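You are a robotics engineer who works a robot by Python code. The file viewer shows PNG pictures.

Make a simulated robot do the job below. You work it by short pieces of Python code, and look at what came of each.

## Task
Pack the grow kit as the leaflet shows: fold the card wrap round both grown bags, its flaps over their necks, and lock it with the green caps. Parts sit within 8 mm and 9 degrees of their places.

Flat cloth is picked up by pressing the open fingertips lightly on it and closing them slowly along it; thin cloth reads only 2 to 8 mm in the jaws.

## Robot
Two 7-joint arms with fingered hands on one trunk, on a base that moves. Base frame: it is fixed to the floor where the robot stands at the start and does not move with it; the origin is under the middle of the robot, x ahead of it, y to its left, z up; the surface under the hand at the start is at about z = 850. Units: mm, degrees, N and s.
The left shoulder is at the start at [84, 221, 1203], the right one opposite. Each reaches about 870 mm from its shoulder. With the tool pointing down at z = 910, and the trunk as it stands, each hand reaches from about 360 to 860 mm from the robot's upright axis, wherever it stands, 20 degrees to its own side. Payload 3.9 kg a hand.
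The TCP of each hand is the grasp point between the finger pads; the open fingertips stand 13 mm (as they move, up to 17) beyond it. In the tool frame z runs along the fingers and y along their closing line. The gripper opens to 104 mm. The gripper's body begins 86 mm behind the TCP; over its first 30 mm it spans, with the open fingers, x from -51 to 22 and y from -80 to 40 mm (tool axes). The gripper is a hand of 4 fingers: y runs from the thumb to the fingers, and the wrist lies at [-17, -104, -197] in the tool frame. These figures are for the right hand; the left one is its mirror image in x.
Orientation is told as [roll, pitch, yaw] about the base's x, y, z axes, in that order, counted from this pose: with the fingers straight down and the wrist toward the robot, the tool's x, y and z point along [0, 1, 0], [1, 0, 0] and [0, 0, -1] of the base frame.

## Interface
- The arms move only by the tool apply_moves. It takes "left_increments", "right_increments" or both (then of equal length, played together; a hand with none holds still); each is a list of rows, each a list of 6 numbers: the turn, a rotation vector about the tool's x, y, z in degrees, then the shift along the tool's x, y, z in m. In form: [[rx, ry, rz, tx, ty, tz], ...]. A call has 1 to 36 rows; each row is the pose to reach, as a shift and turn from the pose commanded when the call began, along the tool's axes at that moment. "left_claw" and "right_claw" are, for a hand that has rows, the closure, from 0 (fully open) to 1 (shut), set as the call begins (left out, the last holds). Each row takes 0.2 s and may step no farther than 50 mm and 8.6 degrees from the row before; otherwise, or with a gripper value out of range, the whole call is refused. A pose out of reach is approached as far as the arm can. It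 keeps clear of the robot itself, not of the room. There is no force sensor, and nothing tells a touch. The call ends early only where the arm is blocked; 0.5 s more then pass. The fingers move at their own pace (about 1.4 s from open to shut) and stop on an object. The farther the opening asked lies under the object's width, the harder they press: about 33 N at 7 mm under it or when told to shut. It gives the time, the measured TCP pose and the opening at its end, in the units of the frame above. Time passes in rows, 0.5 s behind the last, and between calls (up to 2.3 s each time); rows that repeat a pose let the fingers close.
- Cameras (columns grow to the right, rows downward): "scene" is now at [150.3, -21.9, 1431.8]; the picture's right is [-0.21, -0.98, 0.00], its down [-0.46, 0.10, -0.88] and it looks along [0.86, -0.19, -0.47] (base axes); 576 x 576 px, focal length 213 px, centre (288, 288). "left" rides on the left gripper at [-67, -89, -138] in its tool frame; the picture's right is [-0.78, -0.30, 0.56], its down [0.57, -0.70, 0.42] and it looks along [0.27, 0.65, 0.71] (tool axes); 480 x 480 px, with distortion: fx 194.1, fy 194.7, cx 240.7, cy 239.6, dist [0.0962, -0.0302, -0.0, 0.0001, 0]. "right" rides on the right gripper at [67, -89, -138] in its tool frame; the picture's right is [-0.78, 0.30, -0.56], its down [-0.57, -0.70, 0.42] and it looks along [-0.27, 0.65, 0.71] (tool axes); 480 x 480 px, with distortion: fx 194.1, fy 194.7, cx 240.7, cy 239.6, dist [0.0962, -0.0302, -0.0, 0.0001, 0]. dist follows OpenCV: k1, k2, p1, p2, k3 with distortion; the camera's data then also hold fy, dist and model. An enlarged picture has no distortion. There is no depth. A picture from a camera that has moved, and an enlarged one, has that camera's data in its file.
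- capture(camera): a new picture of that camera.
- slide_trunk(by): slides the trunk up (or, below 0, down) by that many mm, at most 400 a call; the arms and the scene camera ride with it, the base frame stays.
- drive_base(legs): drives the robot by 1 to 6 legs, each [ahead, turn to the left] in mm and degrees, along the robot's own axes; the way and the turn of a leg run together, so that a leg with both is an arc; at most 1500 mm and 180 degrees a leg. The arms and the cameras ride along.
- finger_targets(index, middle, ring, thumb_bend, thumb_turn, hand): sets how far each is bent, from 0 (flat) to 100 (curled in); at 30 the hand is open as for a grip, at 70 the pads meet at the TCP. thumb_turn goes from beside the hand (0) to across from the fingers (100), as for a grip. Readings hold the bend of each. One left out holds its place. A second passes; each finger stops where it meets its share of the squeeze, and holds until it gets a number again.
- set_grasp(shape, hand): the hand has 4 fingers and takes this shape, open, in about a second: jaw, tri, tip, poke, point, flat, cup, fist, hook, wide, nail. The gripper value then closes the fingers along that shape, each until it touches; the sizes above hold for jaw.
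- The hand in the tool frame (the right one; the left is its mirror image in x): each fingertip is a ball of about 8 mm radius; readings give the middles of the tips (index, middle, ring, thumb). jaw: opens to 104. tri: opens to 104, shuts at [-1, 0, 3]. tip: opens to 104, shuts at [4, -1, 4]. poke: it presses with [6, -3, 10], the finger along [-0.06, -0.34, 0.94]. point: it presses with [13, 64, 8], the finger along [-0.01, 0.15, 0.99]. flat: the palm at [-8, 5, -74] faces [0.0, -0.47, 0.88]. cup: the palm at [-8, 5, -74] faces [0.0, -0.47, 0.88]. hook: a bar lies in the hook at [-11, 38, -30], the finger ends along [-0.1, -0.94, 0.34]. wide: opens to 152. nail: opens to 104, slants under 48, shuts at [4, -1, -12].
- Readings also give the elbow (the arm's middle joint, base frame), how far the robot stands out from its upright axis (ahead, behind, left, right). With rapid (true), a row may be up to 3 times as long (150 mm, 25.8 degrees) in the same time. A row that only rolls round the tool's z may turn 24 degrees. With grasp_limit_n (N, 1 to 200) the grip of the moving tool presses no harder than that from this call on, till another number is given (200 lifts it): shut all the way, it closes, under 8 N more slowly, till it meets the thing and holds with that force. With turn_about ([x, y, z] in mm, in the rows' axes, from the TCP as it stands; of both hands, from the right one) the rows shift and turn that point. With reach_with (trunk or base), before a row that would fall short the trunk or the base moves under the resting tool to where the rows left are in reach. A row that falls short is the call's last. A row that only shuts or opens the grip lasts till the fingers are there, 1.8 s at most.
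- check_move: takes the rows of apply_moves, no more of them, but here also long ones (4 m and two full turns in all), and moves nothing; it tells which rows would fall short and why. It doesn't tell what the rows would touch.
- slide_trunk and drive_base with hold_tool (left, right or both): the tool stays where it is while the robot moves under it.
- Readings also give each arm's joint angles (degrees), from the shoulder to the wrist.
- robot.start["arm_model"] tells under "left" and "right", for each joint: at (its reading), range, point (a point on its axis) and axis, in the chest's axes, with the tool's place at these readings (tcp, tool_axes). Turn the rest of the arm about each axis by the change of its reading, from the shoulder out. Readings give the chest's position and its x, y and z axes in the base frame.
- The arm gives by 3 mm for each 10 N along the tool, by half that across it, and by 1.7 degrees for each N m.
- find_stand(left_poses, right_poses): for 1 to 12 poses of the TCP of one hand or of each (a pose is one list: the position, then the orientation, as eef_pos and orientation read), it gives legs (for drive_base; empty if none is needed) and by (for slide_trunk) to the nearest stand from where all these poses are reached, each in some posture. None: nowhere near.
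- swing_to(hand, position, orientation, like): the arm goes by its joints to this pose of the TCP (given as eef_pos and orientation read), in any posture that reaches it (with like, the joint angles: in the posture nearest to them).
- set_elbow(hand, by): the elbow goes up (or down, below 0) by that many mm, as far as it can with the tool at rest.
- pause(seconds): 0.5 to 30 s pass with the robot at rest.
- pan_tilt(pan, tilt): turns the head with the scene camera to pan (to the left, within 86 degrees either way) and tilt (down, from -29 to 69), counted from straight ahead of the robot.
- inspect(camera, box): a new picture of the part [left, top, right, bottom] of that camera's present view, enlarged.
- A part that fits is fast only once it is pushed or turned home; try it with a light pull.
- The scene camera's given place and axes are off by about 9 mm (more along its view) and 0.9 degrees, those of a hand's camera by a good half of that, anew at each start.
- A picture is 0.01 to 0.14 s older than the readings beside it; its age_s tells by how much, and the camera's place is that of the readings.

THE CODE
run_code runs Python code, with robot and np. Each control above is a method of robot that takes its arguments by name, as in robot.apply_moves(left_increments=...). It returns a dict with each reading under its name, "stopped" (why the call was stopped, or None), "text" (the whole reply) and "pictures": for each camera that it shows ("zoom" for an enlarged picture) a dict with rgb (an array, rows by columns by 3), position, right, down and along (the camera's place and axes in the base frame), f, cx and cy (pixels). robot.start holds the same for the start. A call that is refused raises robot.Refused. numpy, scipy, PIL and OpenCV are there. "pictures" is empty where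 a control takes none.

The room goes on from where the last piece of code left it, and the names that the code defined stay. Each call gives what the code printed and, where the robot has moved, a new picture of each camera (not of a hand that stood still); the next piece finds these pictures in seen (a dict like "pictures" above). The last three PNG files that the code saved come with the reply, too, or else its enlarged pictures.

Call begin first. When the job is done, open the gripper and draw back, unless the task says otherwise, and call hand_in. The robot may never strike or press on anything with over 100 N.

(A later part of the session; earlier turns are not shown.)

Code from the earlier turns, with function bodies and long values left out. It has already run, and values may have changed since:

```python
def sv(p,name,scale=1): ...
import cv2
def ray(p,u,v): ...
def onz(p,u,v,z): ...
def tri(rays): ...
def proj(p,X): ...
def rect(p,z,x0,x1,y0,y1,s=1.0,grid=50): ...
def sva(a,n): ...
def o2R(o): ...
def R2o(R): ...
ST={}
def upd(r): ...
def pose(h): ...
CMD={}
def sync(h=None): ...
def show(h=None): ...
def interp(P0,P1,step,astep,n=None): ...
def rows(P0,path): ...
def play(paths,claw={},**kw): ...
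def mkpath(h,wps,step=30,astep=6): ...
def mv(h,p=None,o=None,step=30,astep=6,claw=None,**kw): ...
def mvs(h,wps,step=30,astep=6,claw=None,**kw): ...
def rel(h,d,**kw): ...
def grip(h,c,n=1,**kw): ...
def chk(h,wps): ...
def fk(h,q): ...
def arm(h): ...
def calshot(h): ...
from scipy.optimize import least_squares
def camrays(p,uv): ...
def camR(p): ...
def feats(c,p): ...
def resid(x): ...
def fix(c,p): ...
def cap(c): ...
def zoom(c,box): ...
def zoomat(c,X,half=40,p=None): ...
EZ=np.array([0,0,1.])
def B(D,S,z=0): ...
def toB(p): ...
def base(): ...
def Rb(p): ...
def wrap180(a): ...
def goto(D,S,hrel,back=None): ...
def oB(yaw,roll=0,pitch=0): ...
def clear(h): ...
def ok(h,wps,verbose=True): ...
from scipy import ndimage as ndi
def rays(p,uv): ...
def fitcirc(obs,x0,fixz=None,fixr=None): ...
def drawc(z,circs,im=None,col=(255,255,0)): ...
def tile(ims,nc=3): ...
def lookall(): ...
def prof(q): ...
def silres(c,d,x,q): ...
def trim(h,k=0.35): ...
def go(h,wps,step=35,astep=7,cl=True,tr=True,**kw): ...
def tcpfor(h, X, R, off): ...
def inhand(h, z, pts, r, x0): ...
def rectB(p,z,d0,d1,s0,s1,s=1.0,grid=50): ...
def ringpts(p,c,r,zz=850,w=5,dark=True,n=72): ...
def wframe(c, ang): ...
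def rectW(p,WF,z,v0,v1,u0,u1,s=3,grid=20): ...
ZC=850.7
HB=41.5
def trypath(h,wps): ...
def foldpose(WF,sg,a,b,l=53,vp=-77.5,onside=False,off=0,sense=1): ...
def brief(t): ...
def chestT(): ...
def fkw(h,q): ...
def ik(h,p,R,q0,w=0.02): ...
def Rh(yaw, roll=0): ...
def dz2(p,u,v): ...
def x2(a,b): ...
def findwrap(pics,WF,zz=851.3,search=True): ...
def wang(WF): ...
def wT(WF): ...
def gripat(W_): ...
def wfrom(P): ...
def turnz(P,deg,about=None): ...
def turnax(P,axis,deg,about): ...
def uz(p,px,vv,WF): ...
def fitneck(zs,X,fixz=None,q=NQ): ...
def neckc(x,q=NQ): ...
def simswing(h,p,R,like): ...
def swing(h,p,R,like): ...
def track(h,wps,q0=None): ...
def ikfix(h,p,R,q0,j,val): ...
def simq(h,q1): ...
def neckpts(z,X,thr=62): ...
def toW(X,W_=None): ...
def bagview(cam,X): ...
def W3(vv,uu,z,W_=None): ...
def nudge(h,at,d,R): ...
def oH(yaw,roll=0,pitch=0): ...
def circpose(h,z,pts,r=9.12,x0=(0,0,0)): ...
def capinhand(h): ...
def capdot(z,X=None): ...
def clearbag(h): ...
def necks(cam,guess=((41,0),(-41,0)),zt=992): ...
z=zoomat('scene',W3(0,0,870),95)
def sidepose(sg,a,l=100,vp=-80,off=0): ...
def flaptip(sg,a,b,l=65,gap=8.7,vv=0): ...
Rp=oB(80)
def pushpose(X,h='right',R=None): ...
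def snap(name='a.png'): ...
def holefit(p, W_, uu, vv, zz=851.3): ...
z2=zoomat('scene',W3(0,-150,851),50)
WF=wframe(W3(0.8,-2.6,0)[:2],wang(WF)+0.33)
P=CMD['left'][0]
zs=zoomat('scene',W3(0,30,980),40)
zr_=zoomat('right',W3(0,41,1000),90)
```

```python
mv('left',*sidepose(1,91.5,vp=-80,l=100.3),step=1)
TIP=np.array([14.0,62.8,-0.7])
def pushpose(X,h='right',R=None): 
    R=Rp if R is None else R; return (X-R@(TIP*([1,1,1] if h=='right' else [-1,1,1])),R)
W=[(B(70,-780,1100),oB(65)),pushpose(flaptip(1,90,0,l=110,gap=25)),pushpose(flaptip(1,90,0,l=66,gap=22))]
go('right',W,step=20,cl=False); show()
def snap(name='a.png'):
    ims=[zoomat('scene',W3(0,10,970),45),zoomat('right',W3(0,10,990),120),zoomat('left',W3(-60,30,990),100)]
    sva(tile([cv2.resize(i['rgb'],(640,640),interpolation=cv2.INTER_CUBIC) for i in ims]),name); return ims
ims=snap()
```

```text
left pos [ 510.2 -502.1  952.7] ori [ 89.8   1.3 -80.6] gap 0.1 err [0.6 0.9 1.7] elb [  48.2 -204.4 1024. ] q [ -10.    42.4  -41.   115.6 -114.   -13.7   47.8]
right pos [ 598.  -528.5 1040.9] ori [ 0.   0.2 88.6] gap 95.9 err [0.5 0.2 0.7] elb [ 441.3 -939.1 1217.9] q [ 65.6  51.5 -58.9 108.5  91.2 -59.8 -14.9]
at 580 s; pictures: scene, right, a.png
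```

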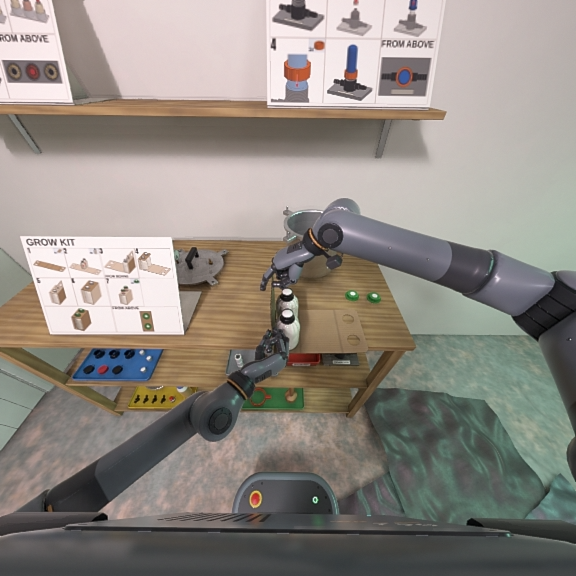

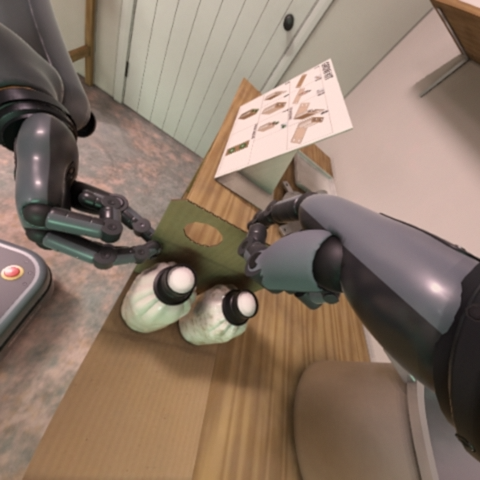

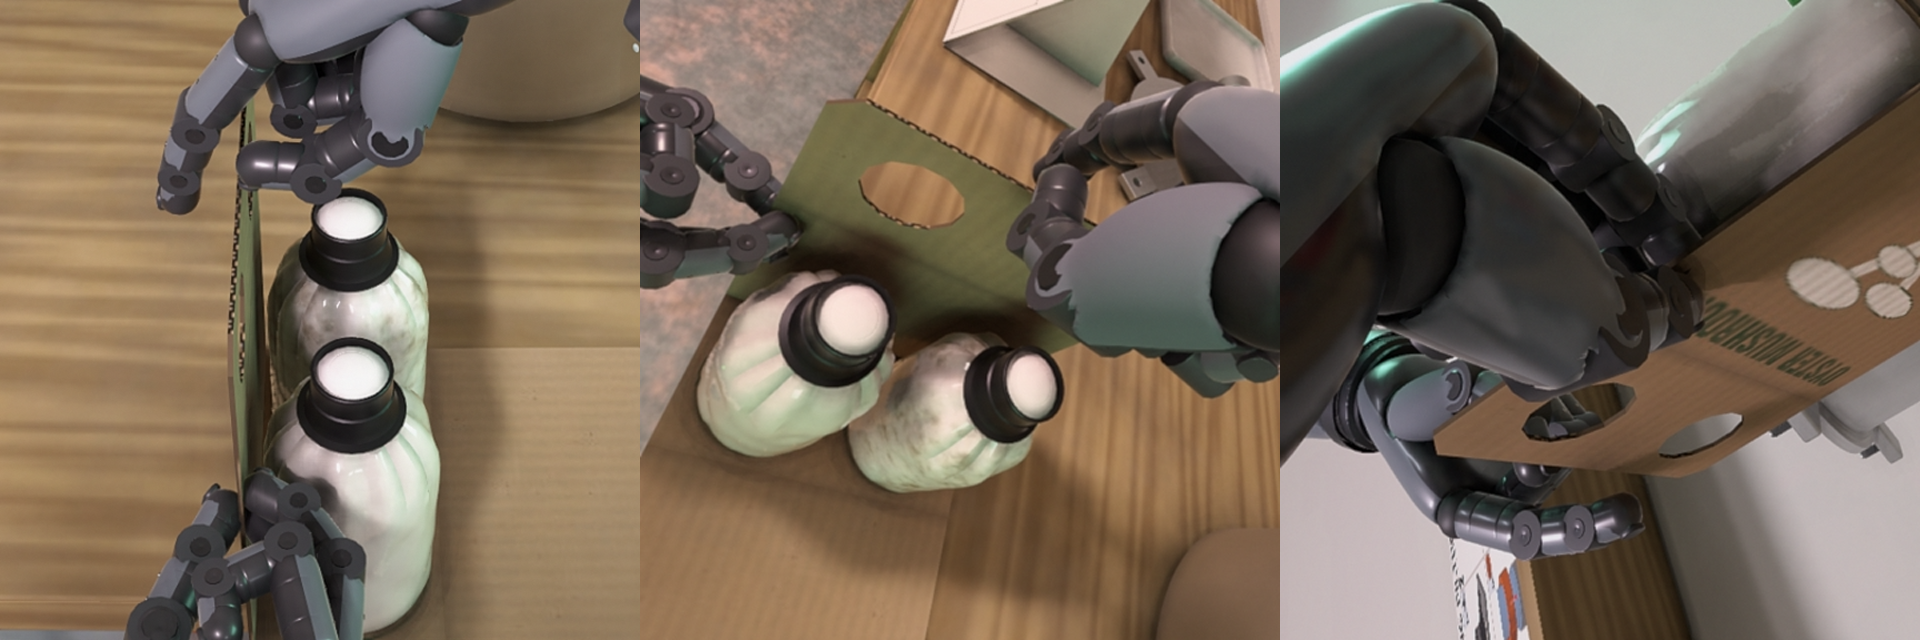

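```python
play({'right':mkpath('right',[pushpose(flaptip(1,90,0,l=66,gap=10))],4)+[pushpose(flaptip(1,90,b,l=66)) for b in np.arange(0,30.1,3)]}); show(); print(ST['right_fingertips'][0]); necks('scene')
snap('b.png')
play({'right':[pushpose(flaptip(1,90,b,l=66)) for b in np.arange(32.5,55.1,2.5)]}); show(); print(ST['right_fingertips'][0])
ims=snap()
```

```text
left pos [ 508.9 -502.7  953.4] ori [ 90.    1.4 -80.8] gap 0.1 err [-0.7  0.3  2.4] elb [  50.5 -203.5 1023.6] q [ -10.    42.2  -41.   115.6 -114.   -13.5   47.6]
right pos [ 603.6 -574.6 1035.5] ori [ 0.1  0.  88.7] gap 0.0 err [-1.3  1.1  0.2] elb [ 421.4 -970.2 1218.5] q [ 61.6  57.8 -56.1 110.8  94.7 -60.1 -20.4]
[14.0, 62.8, -0.7]
scene [(array([41.,  0.]), 0.0), (array([-41.,  -0.]), 0.0)]
left pos [ 509.2 -502.5  953.4] ori [ 90.    1.4 -80.8] gap 0.1 err [-0.4  0.5  2.4] elb [  50.5 -203.5 1023.6] q [  -9.9   42.2  -41.   115.6 -114.   -13.5   47.7]
right pos [ 609.6 -598.1 1017.7] ori [ 0.  -0.1 88.6] gap 95.9 err [ 0.9  0.9 -1.1] elb [ 412.2 -983.9 1211.5] q [ 58.4  60.5 -55.4 111.2  95.6 -59.  -24. ]
[13.0, 62.6, -0.1]
at 586 s; pictures: scene, right, b.png, a.png
```

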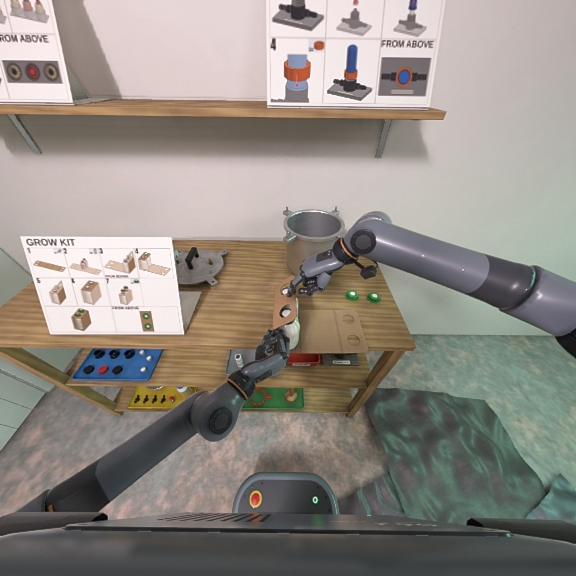

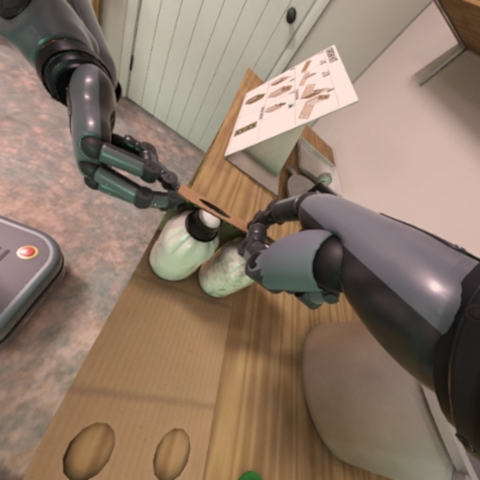

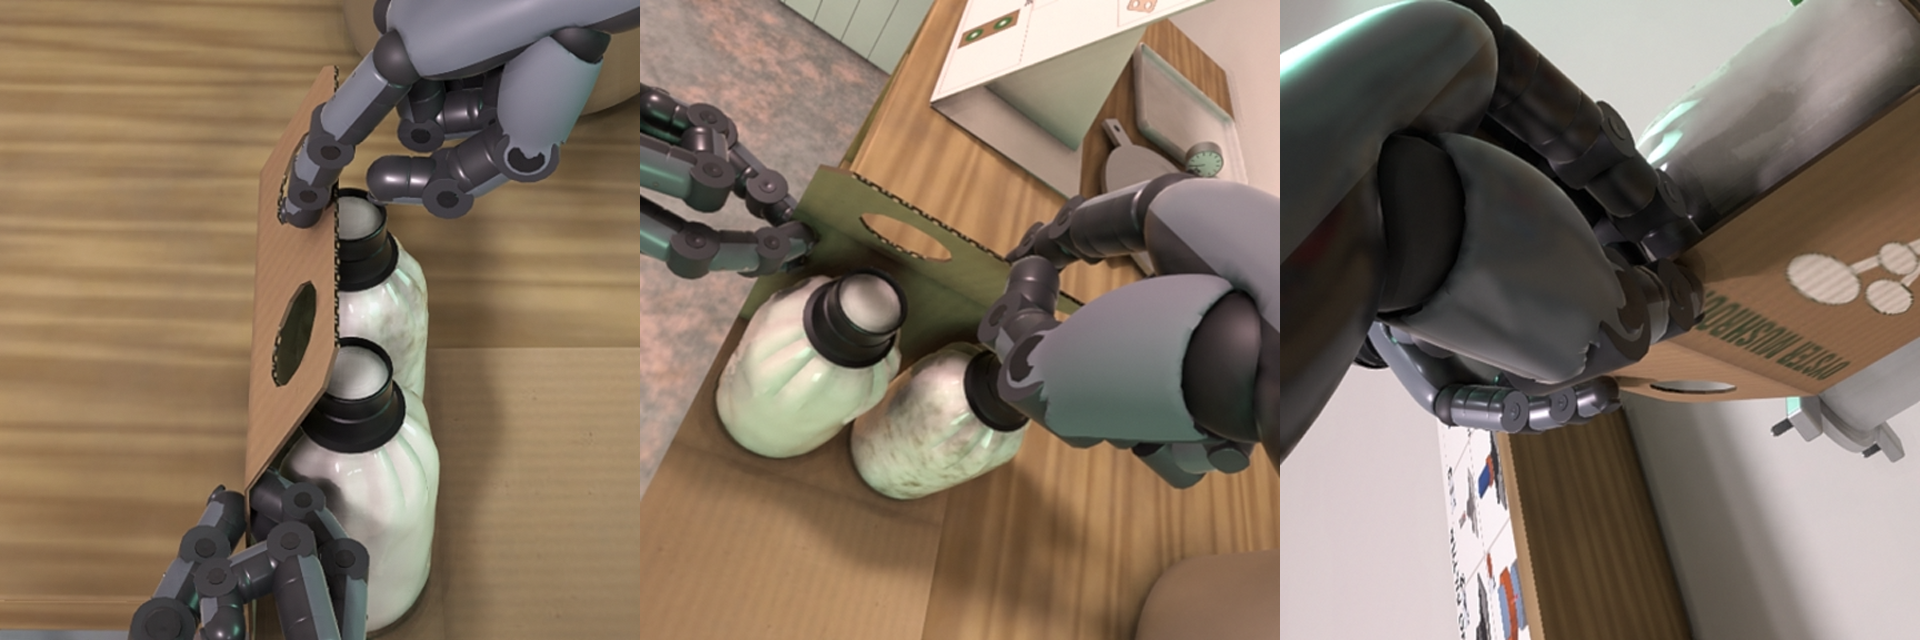

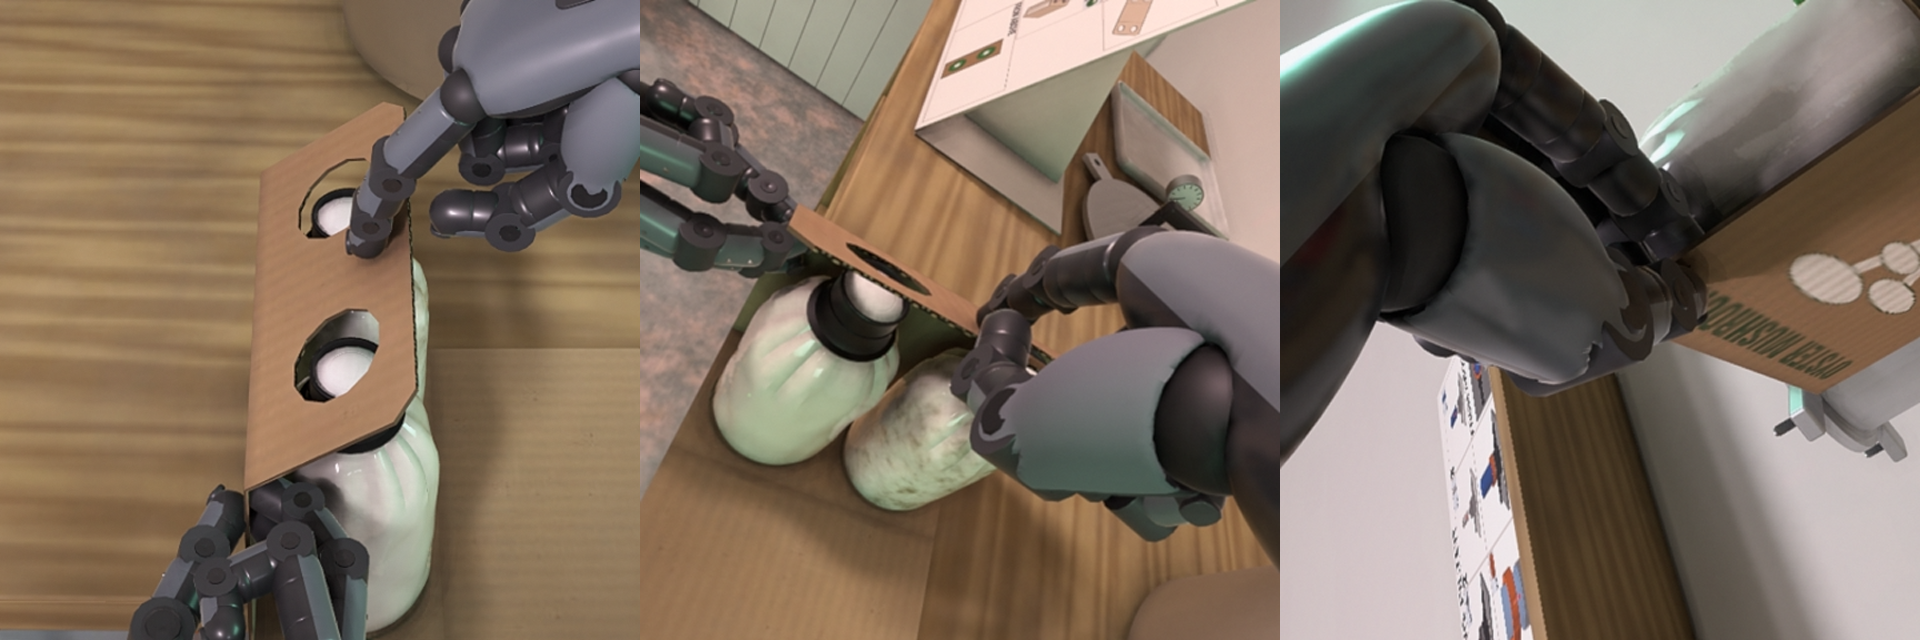

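```python
play({'right':[pushpose(flaptip(1,90,b,l=66)) for b in np.arange(57,72.1,1.5)]}); show(); print(ST['right_fingertips'][0])
def snap2(name='a.png'):
    ims=[zoomat('scene',W3(0,0,985),25),zoomat('right',W3(-25,0,985),65)]
    sva(tile([cv2.resize(i['rgb'],(860,860),interpolation=cv2.INTER_CUBIC) for i in ims],2),name); return ims
ims=snap2()
```

```text
left pos [ 509.5 -503.4  952.7] ori [ 89.8   1.4 -80.6] gap 0.2 err [-0.1 -0.4  1.7] elb [  50.5 -203.5 1023.6] q [  -9.9   42.3  -41.   115.6 -114.   -13.6   47.7]
right pos [ 609.9 -609.  1003.3] ori [ 0.  -0.1 88.6] gap 0.2 err [-0.6  0.9  0.8] elb [ 406.  -993.4 1207.1] q [ 56.4  61.3 -55.5 110.9  95.6 -58.1 -26.2]
[12.4, 64.1, -0.5]
at 589 s; pictures: scene, right, a.png
```

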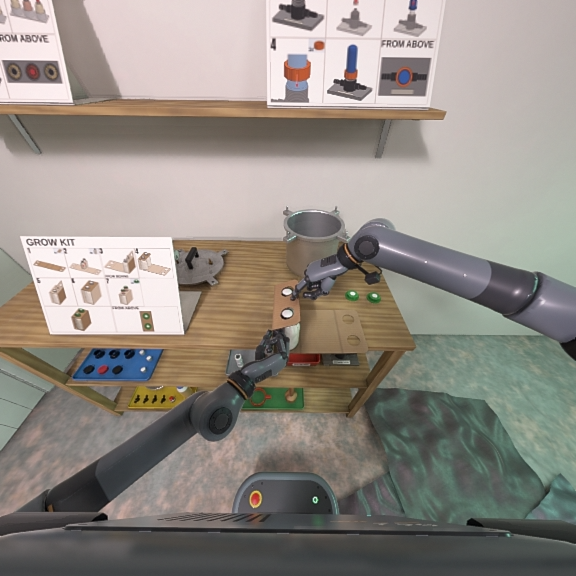

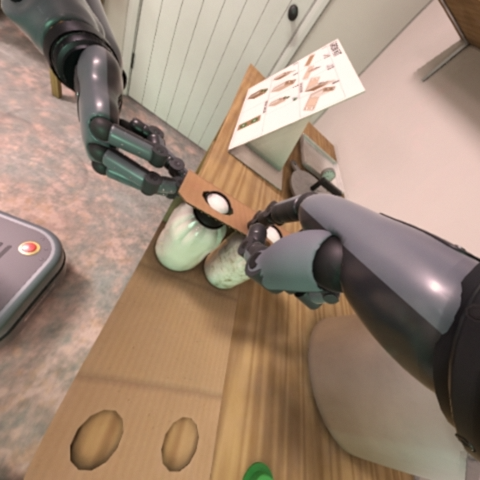

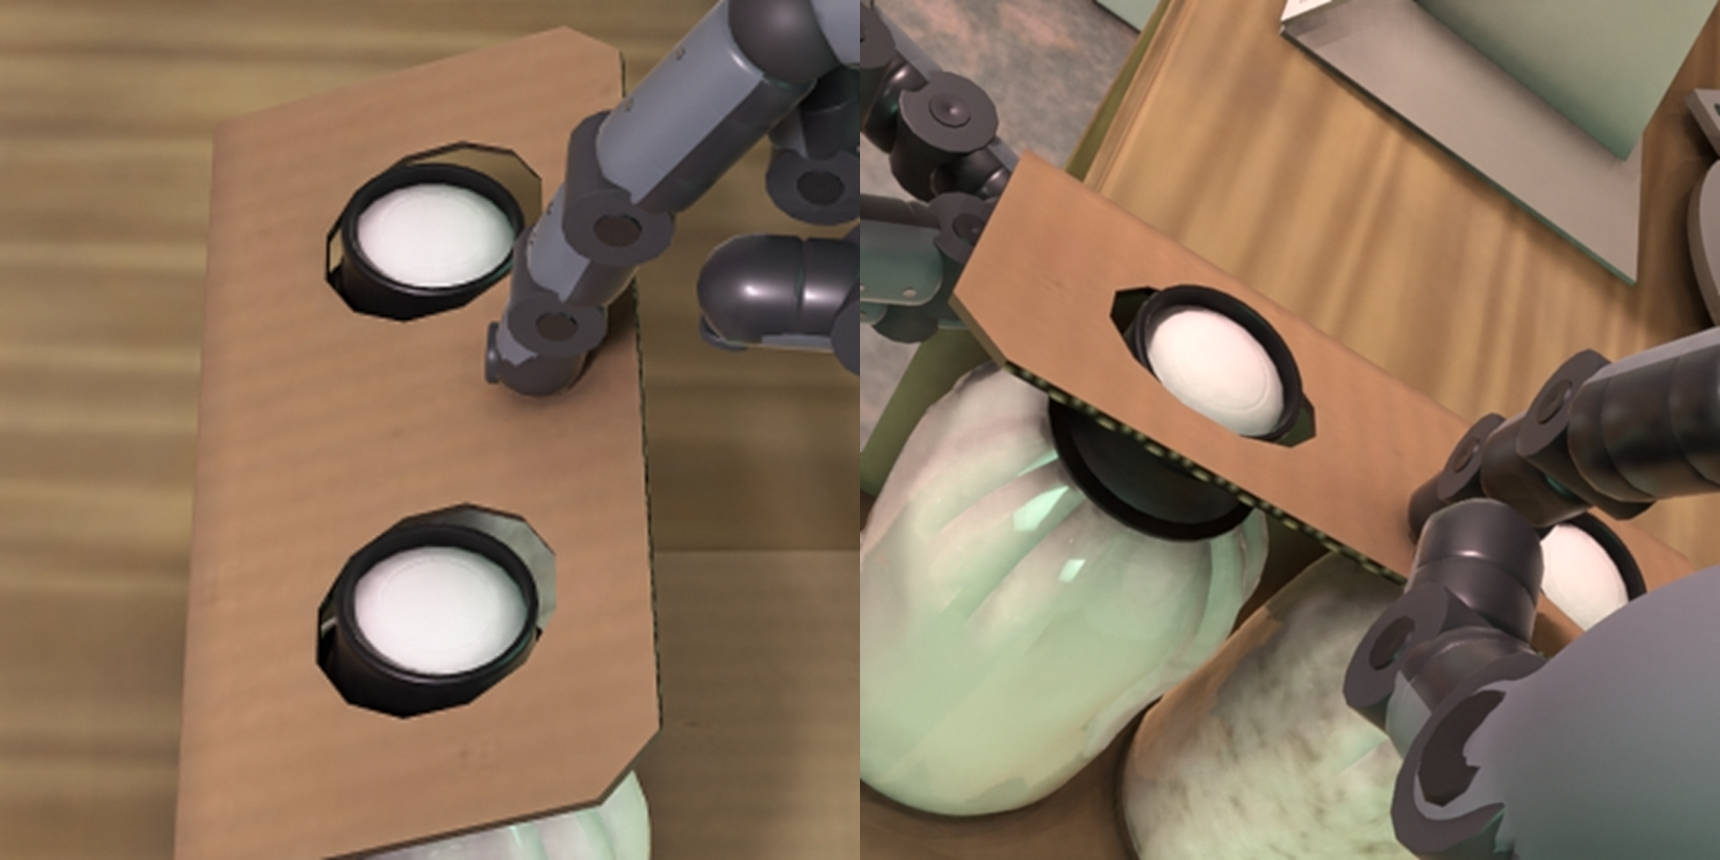

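```python
play({'right':[pushpose(flaptip(1,90,b,l=66)) for b in np.arange(73.5,90.1,1.5)]}); show(); print(ST['right_fingertips'][0])
ims=snap2()
```

```text
left pos [ 509.5 -503.3  952.6] ori [ 89.8   1.4 -80.6] gap 0.3 err [-0.1 -0.3  1.6] elb [  50.5 -203.5 1023.6] q [  -9.9   42.3  -41.   115.6 -114.   -13.6   47.7]
right pos [ 610.9 -614.1  983.2] ori [ 0.  -0.1 88.7] gap 0.2 err [-0.5  1.6  0.7] elb [ 403.  -993.1 1200.5] q [ 54.5  61.  -56.2 110.1  94.6 -56.7 -28.1]
[12.8, 63.6, 0.6]
at 591 s; pictures: scene, right, a.png
```

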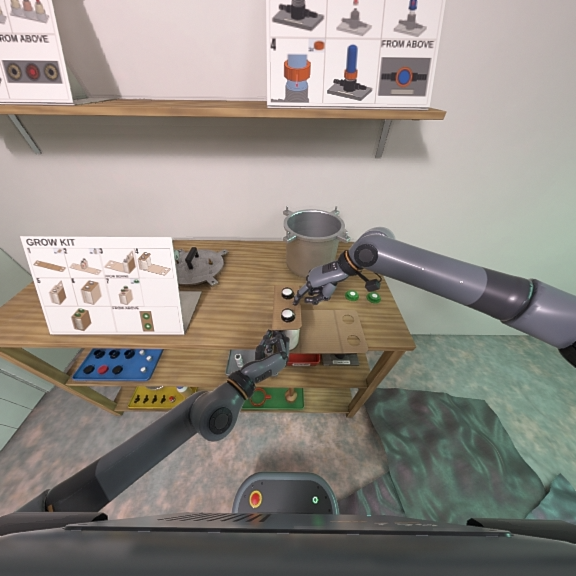

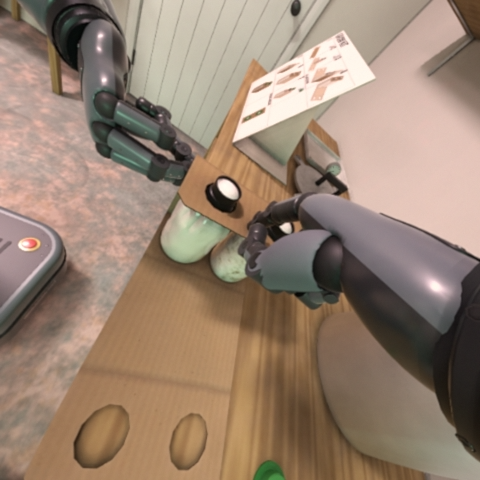

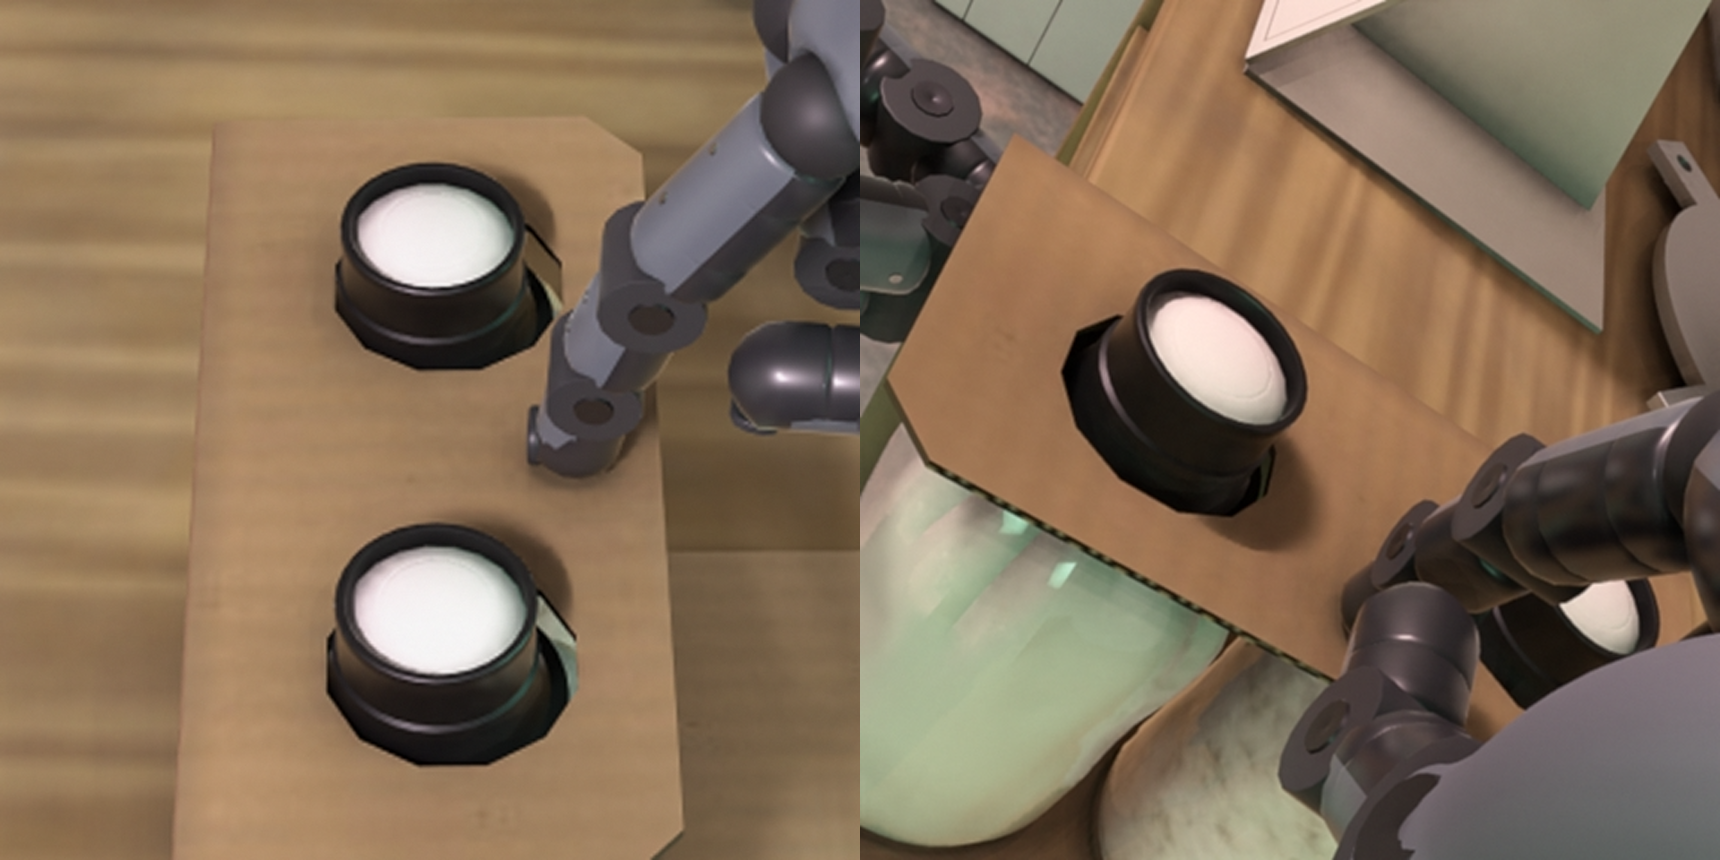

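```python
play({'right':[pushpose(flaptip(1,90,b,l=66)) for b in np.arange(91,98.1,1)]}); show(); print(ST['right_fingertips'][0])
i1=snap2('b.png'); upd(robot.pause(seconds=2))
play({'right':[pushpose(flaptip(1,90,b,l=66)) for b in np.arange(96,73.9,-2)]}); show('right'); print(ST['right_fingertips'][0])
i2=snap2('a.png')
```

```text
left pos [ 509.5 -503.2  952.6] ori [ 89.8   1.4 -80.6] gap 0.3 err [-0.1 -0.2  1.6] elb [  50.5 -203.5 1023.6] q [  -9.9   42.3  -41.   115.6 -114.   -13.6   47.7]
right pos [ 612.  -614.6  973.8] ori [ 0.  -0.2 88.6] gap 0.2 err [0.5 1.7 0.6] elb [ 405.7 -995.  1196.3] q [ 53.7  60.7 -56.6 109.8  94.  -56.  -28.6]
[12.8, 63.6, 0.6]
right pos [ 609.6 -609.7  999.7] ori [-0.1 -0.1 88.6] gap 95.7 err [-1.   1.1 -0.7] elb [ 405.6 -992.  1208.1] q [ 56.3  61.2 -56.  110.8  95.3 -57.7 -26.5]
[13.6, 61.9, -0.5]
at 598 s; pictures: scene, right, b.png, a.png
```

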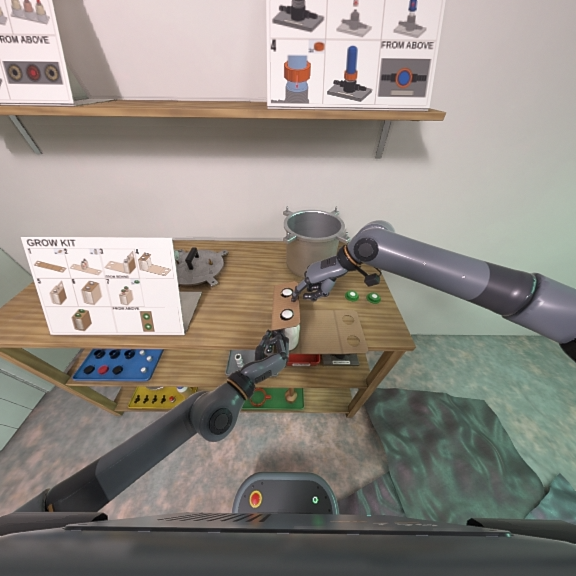

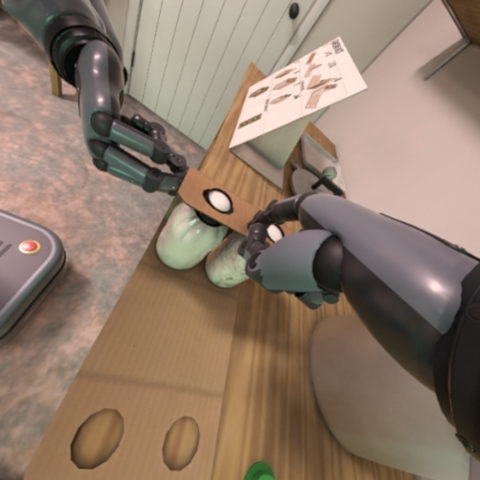

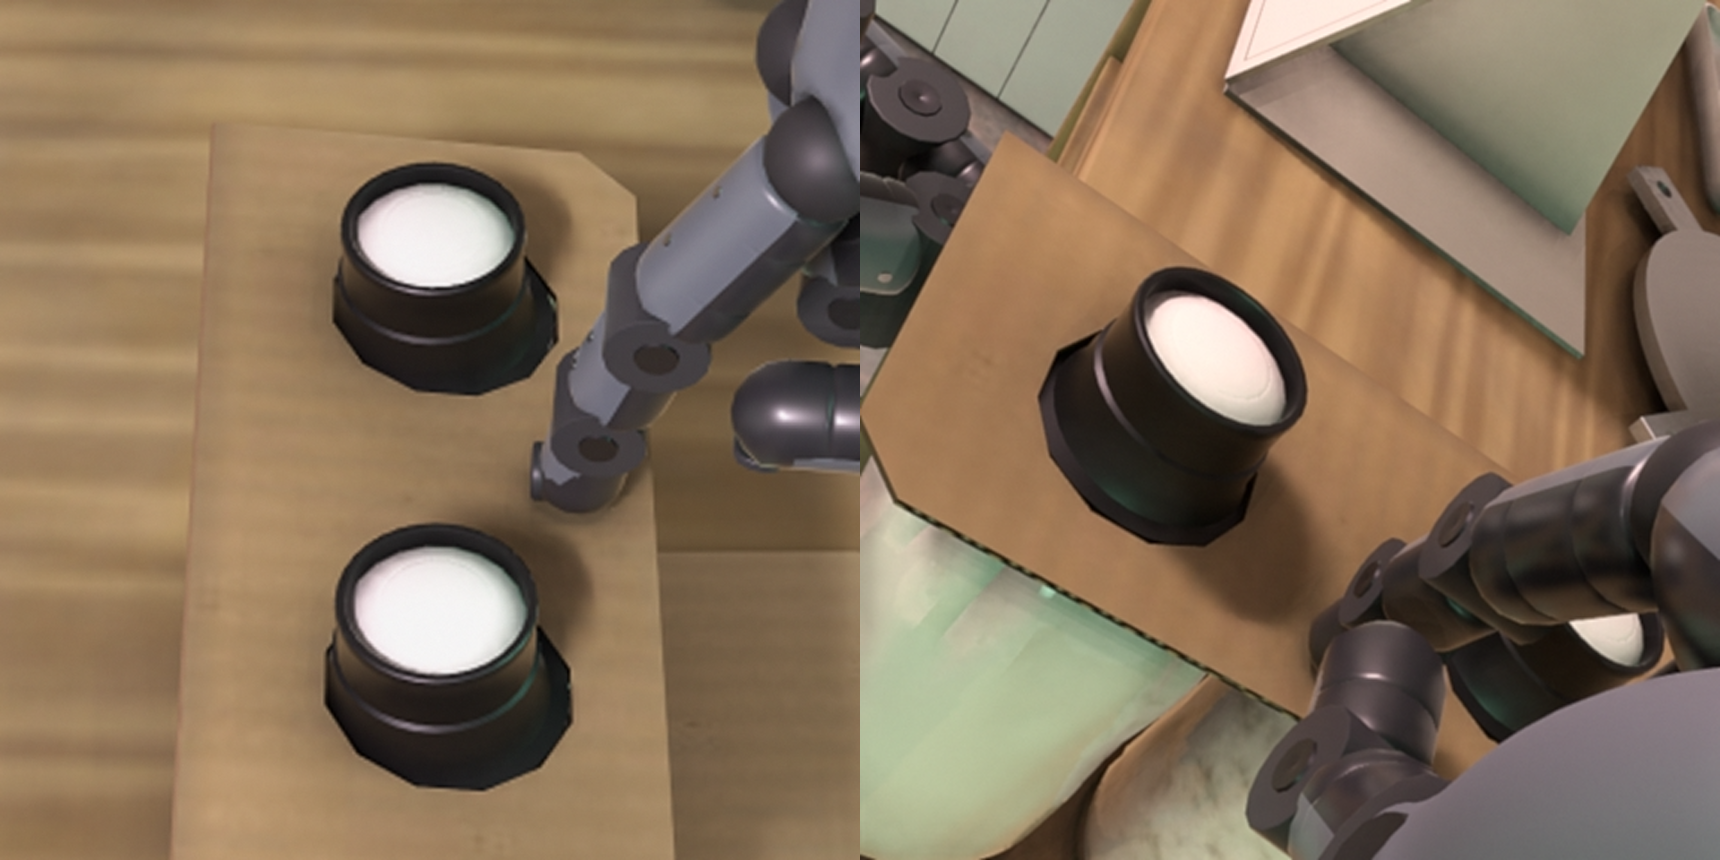

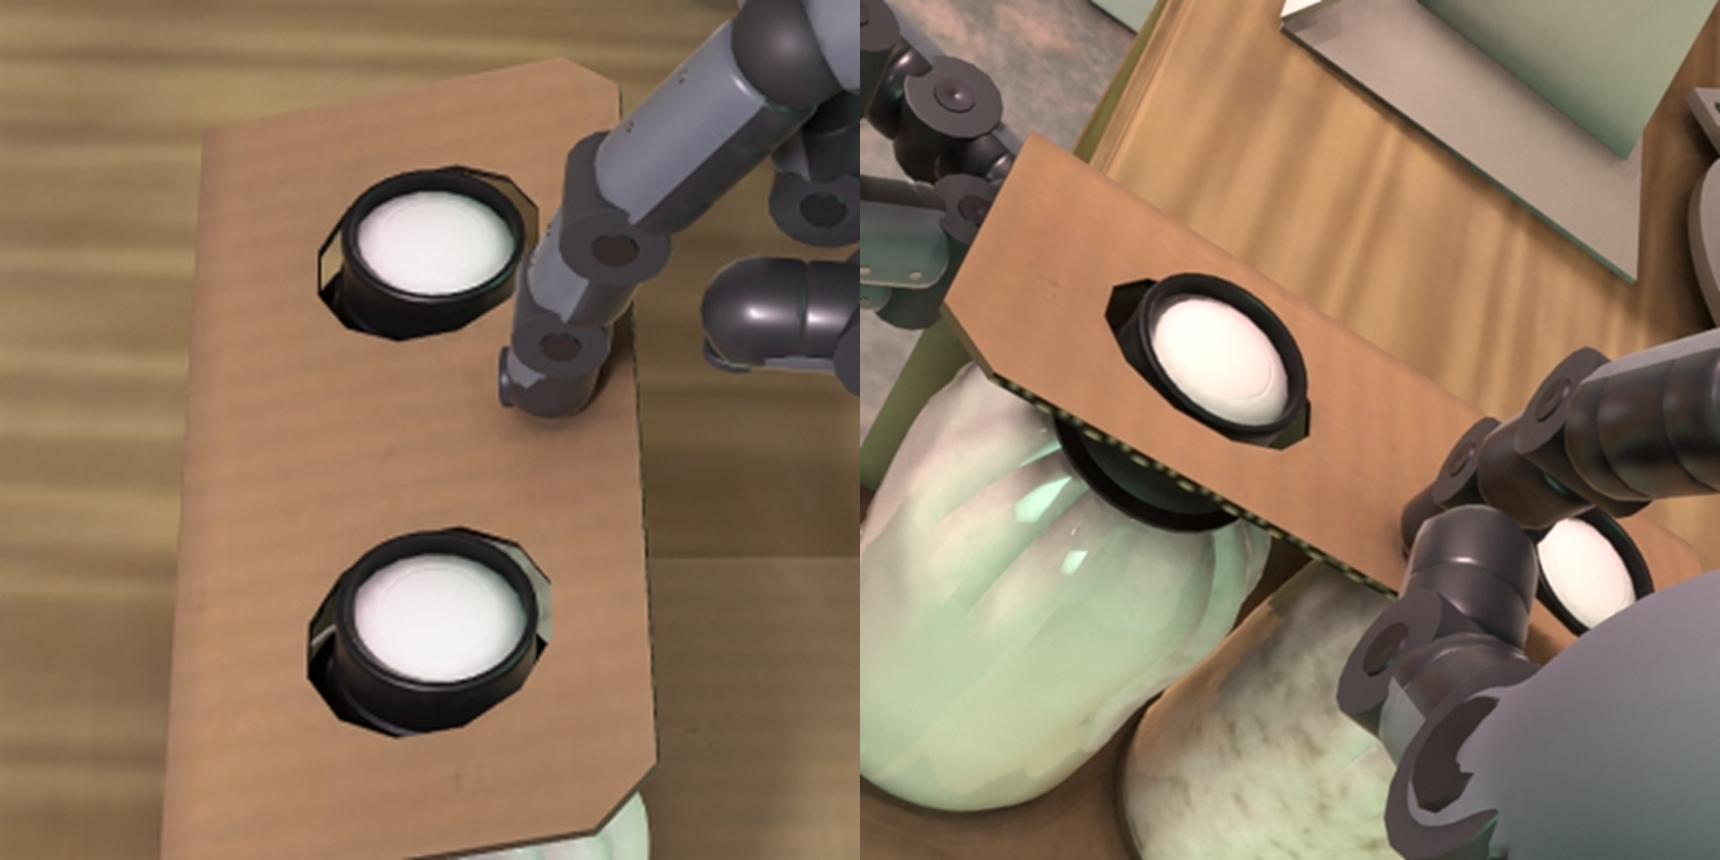

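```python
out=[]
for b0,b1 in ((72,60),(57,45),(42,30)):
    play({'right':[pushpose(flaptip(1,90,b,l=66)) for b in np.arange(b0,b1-.1,-3)]})
    out.append(zoomat('scene',W3(0,10,1000),36))
sva(tile([cv2.resize(i['rgb'],(640,640)) for i in out]),'a.png')
```

```text
at 602 s; pictures: scene, right, a.png
```

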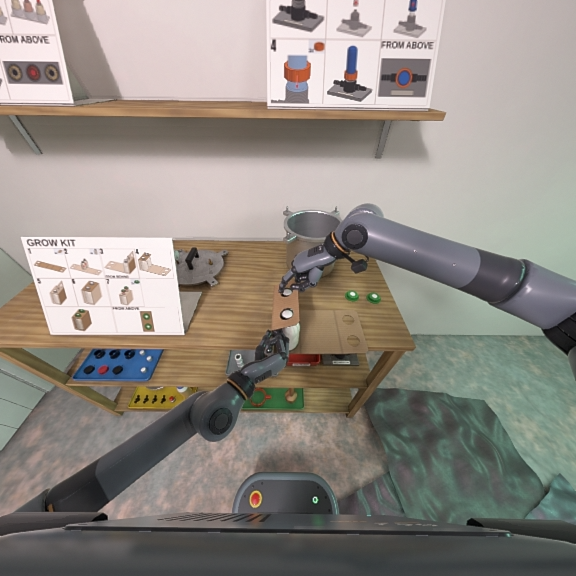

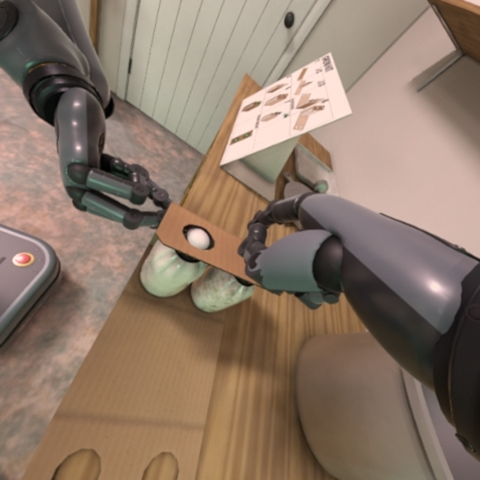

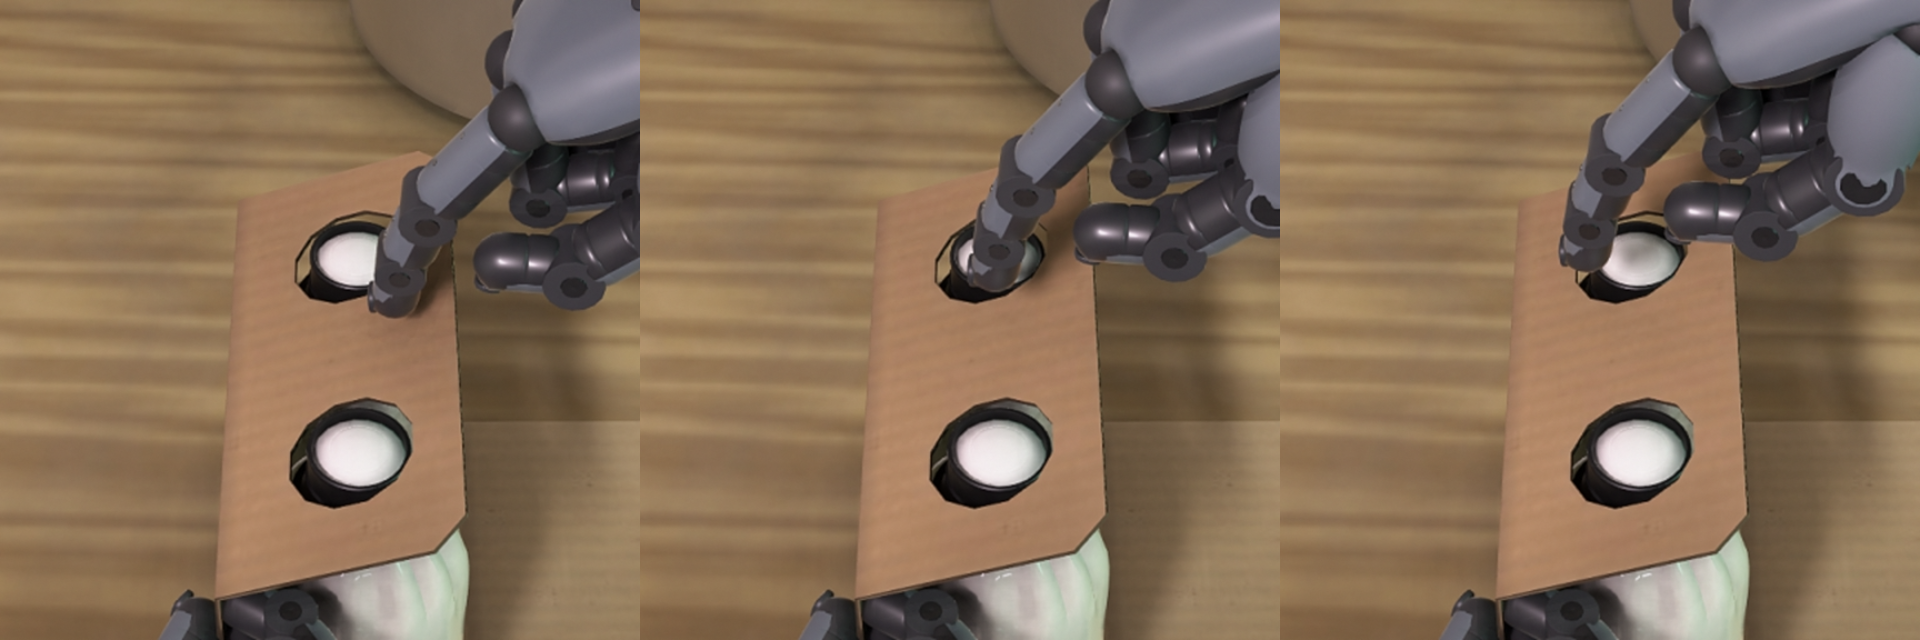

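```python
go('right',[(CMD['right'][0]+EZ*45,None)],step=15,cl=False)
play({'left':[sidepose(1,a,vp=-80,l=100.3) for a in np.arange(90,67.9,-2)]}); show('left')
i1=zoomat('scene',W3(0,30,960),50)
grip('left',0.85); print(ST['left_fingertips'])
i2=zoomat('scene',W3(0,30,960),50)
sva(tile([cv2.resize(i['rgb'],(800,800)) for i in (i1,i2)],2),'a.png'); necks('scene');
```

```text
left pos [ 501.9 -461.9  945.1] ori [ 90.1 -22.  -80.9] gap 0.0 err [-1.2  1.4  1.4] elb [  87.4 -156.3 1061.8] q [  -0.2   54.5  -51.9  108.9 -122.4  -41.    85.3]
[[-8.2, 15.4, 4.0], [10.4, 16.1, 3.6], [30.7, -6.0, -54.4], [-0.1, -15.8, 3.0]]
scene [(array([38.8, -1.1]), 0.45), (array([-41.3,  -1.5]), 16.9)]
at 607 s; pictures: scene, right, left, a.png
```

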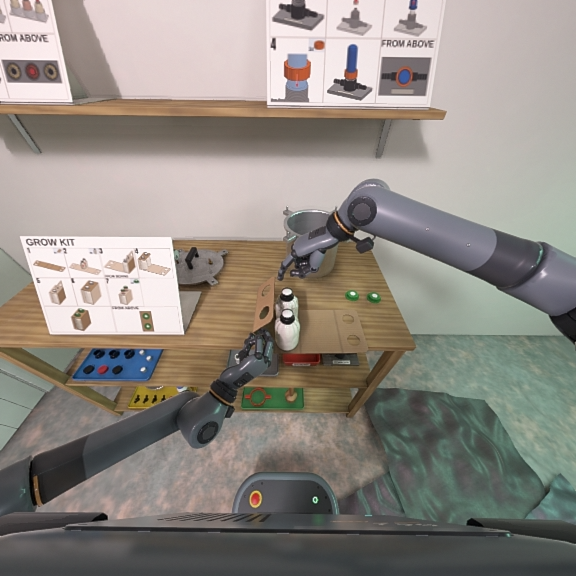

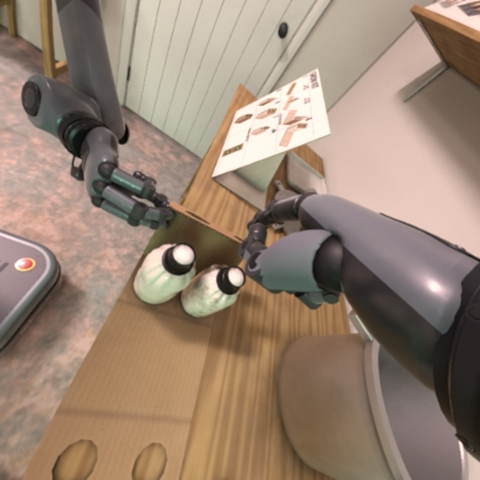

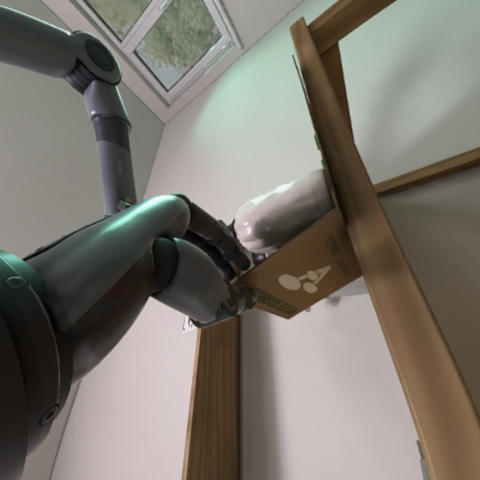

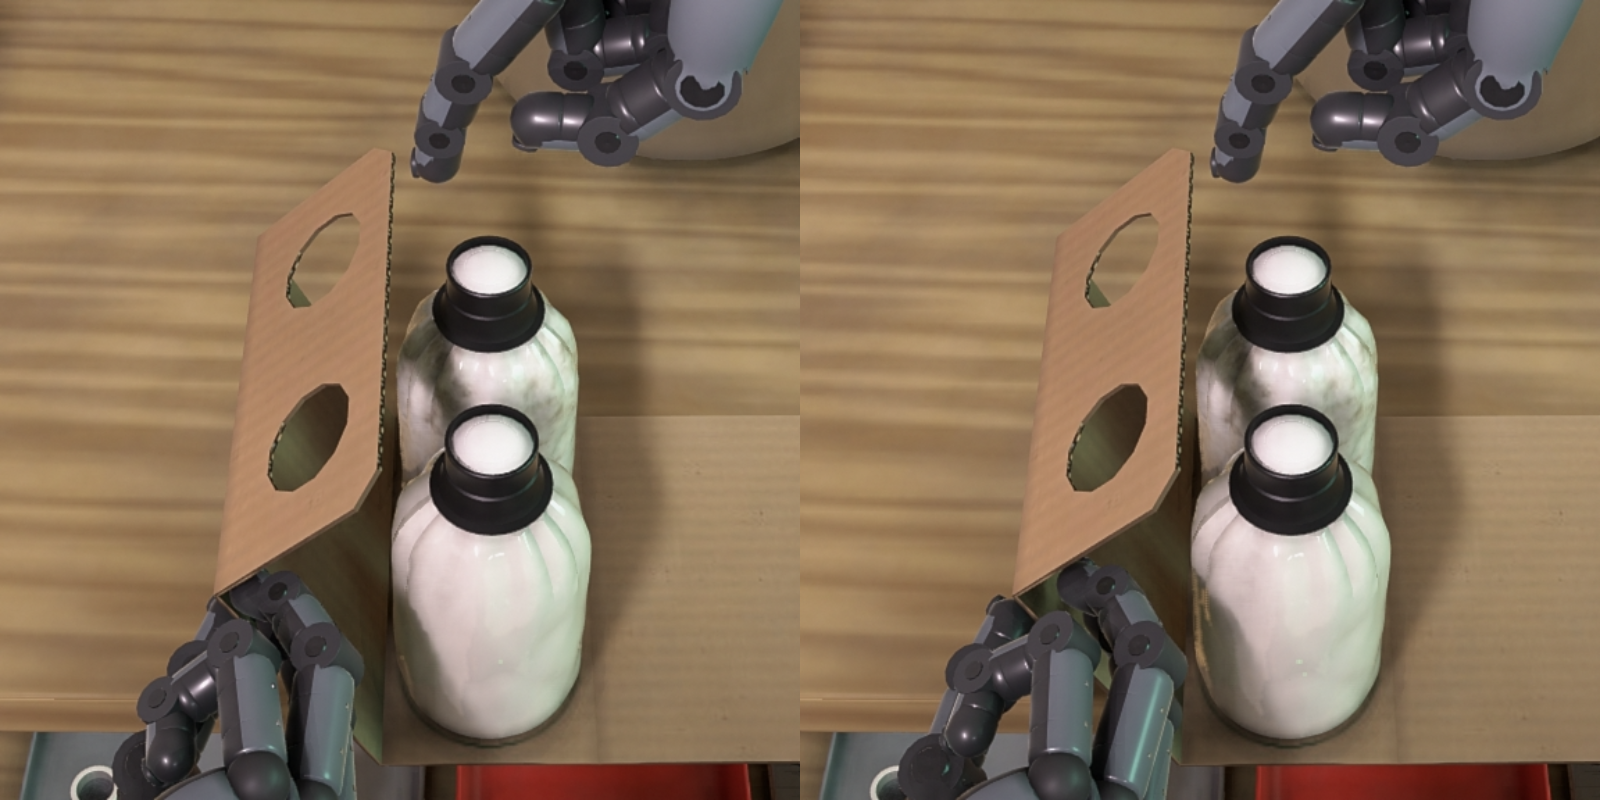

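```python
LF={1:77.0,-1:80.0}
def outline(sg,a,b):
    P=lambda l,vv,on: foldpose(WF,sg,a,b,l=l,vp=vv,onside=on)[0]
    L=LF[sg]; t=np.linspace(0,2*np.pi,13)
    polys=[[P(0,-83,True),P(0,-83,False),P(L-10,-83,False),P(L,-73,False),P(L,73,False),P(L-10,83,False),P(0,83,False),P(0,83,True)],[P(0,-83,False),P(0,83,False)]]
    for vv in (-41,41): polys.append([P(41.8+20*np.cos(x),vv+20*np.sin(x),False) for x in t+np.pi/12])
    return [np.array(q) for q in polys]
def angles(z,sg,clicks,x0,du=-1.3):
    # clicks: {(l,v):(px,py)} on the flap
    f=lambda x: np.concatenate([proj(z,foldpose(WF,sg,x[0],x[1],l=k[0],vp=k[1])[0]+du*WF[1]+x[2]*WF[2])-np.array(q) for k,q in clicks.items()]+[[x[2]*0.5]])
    s=least_squares(f,[*x0,0]); return s.x,np.abs(s.fun).max()
k=576/800
print(angles(i2,1,{(0,-83):(213*k,596*k),(67,-83):(357*k,511*k),(77,-73):(381*k,468*k),(0,83):(258*k,238*k),(67,83):(374*k,149*k)},(67,72)))
mv('left',*sidepose(1,67.5,vp=-80,l=85),step=4)
grip('left',1.0,grasp_limit_n=12); print(ST['left_fingertips'])
play({'left':[sidepose(1,a,vp=-80,l=85) for a in np.arange(66,47.9,-2)]}); show('left')
i2=zoomat('scene',W3(0,40,950),50); sv(i2,'a.png',800/576); necks('scene');
```

```text
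(array([66.8, 69.5, -1.9]), np.float64(1.8537144009481494))
[[-7.0, 5.9, 3.5], [11.7, 4.9, 4.8], [30.3, -7.2, -57.1], [-0.2, -7.7, 2.1]]
left pos [ 500.3 -444.2  912.8] ori [ 89.8 -41.9 -80.5] gap 0.2 err [ 0.3  0.1 -1.1] elb [ 102.5 -173.5 1041.9] q [   2.1   49.2  -56.6   95.9 -126.6  -59.6  106.2]
scene [(array([39.8, -1.2]), 0.48), (array([-41.4,  -1.6]), 0.4)]
at 613 s; pictures: scene, left, a.png
```

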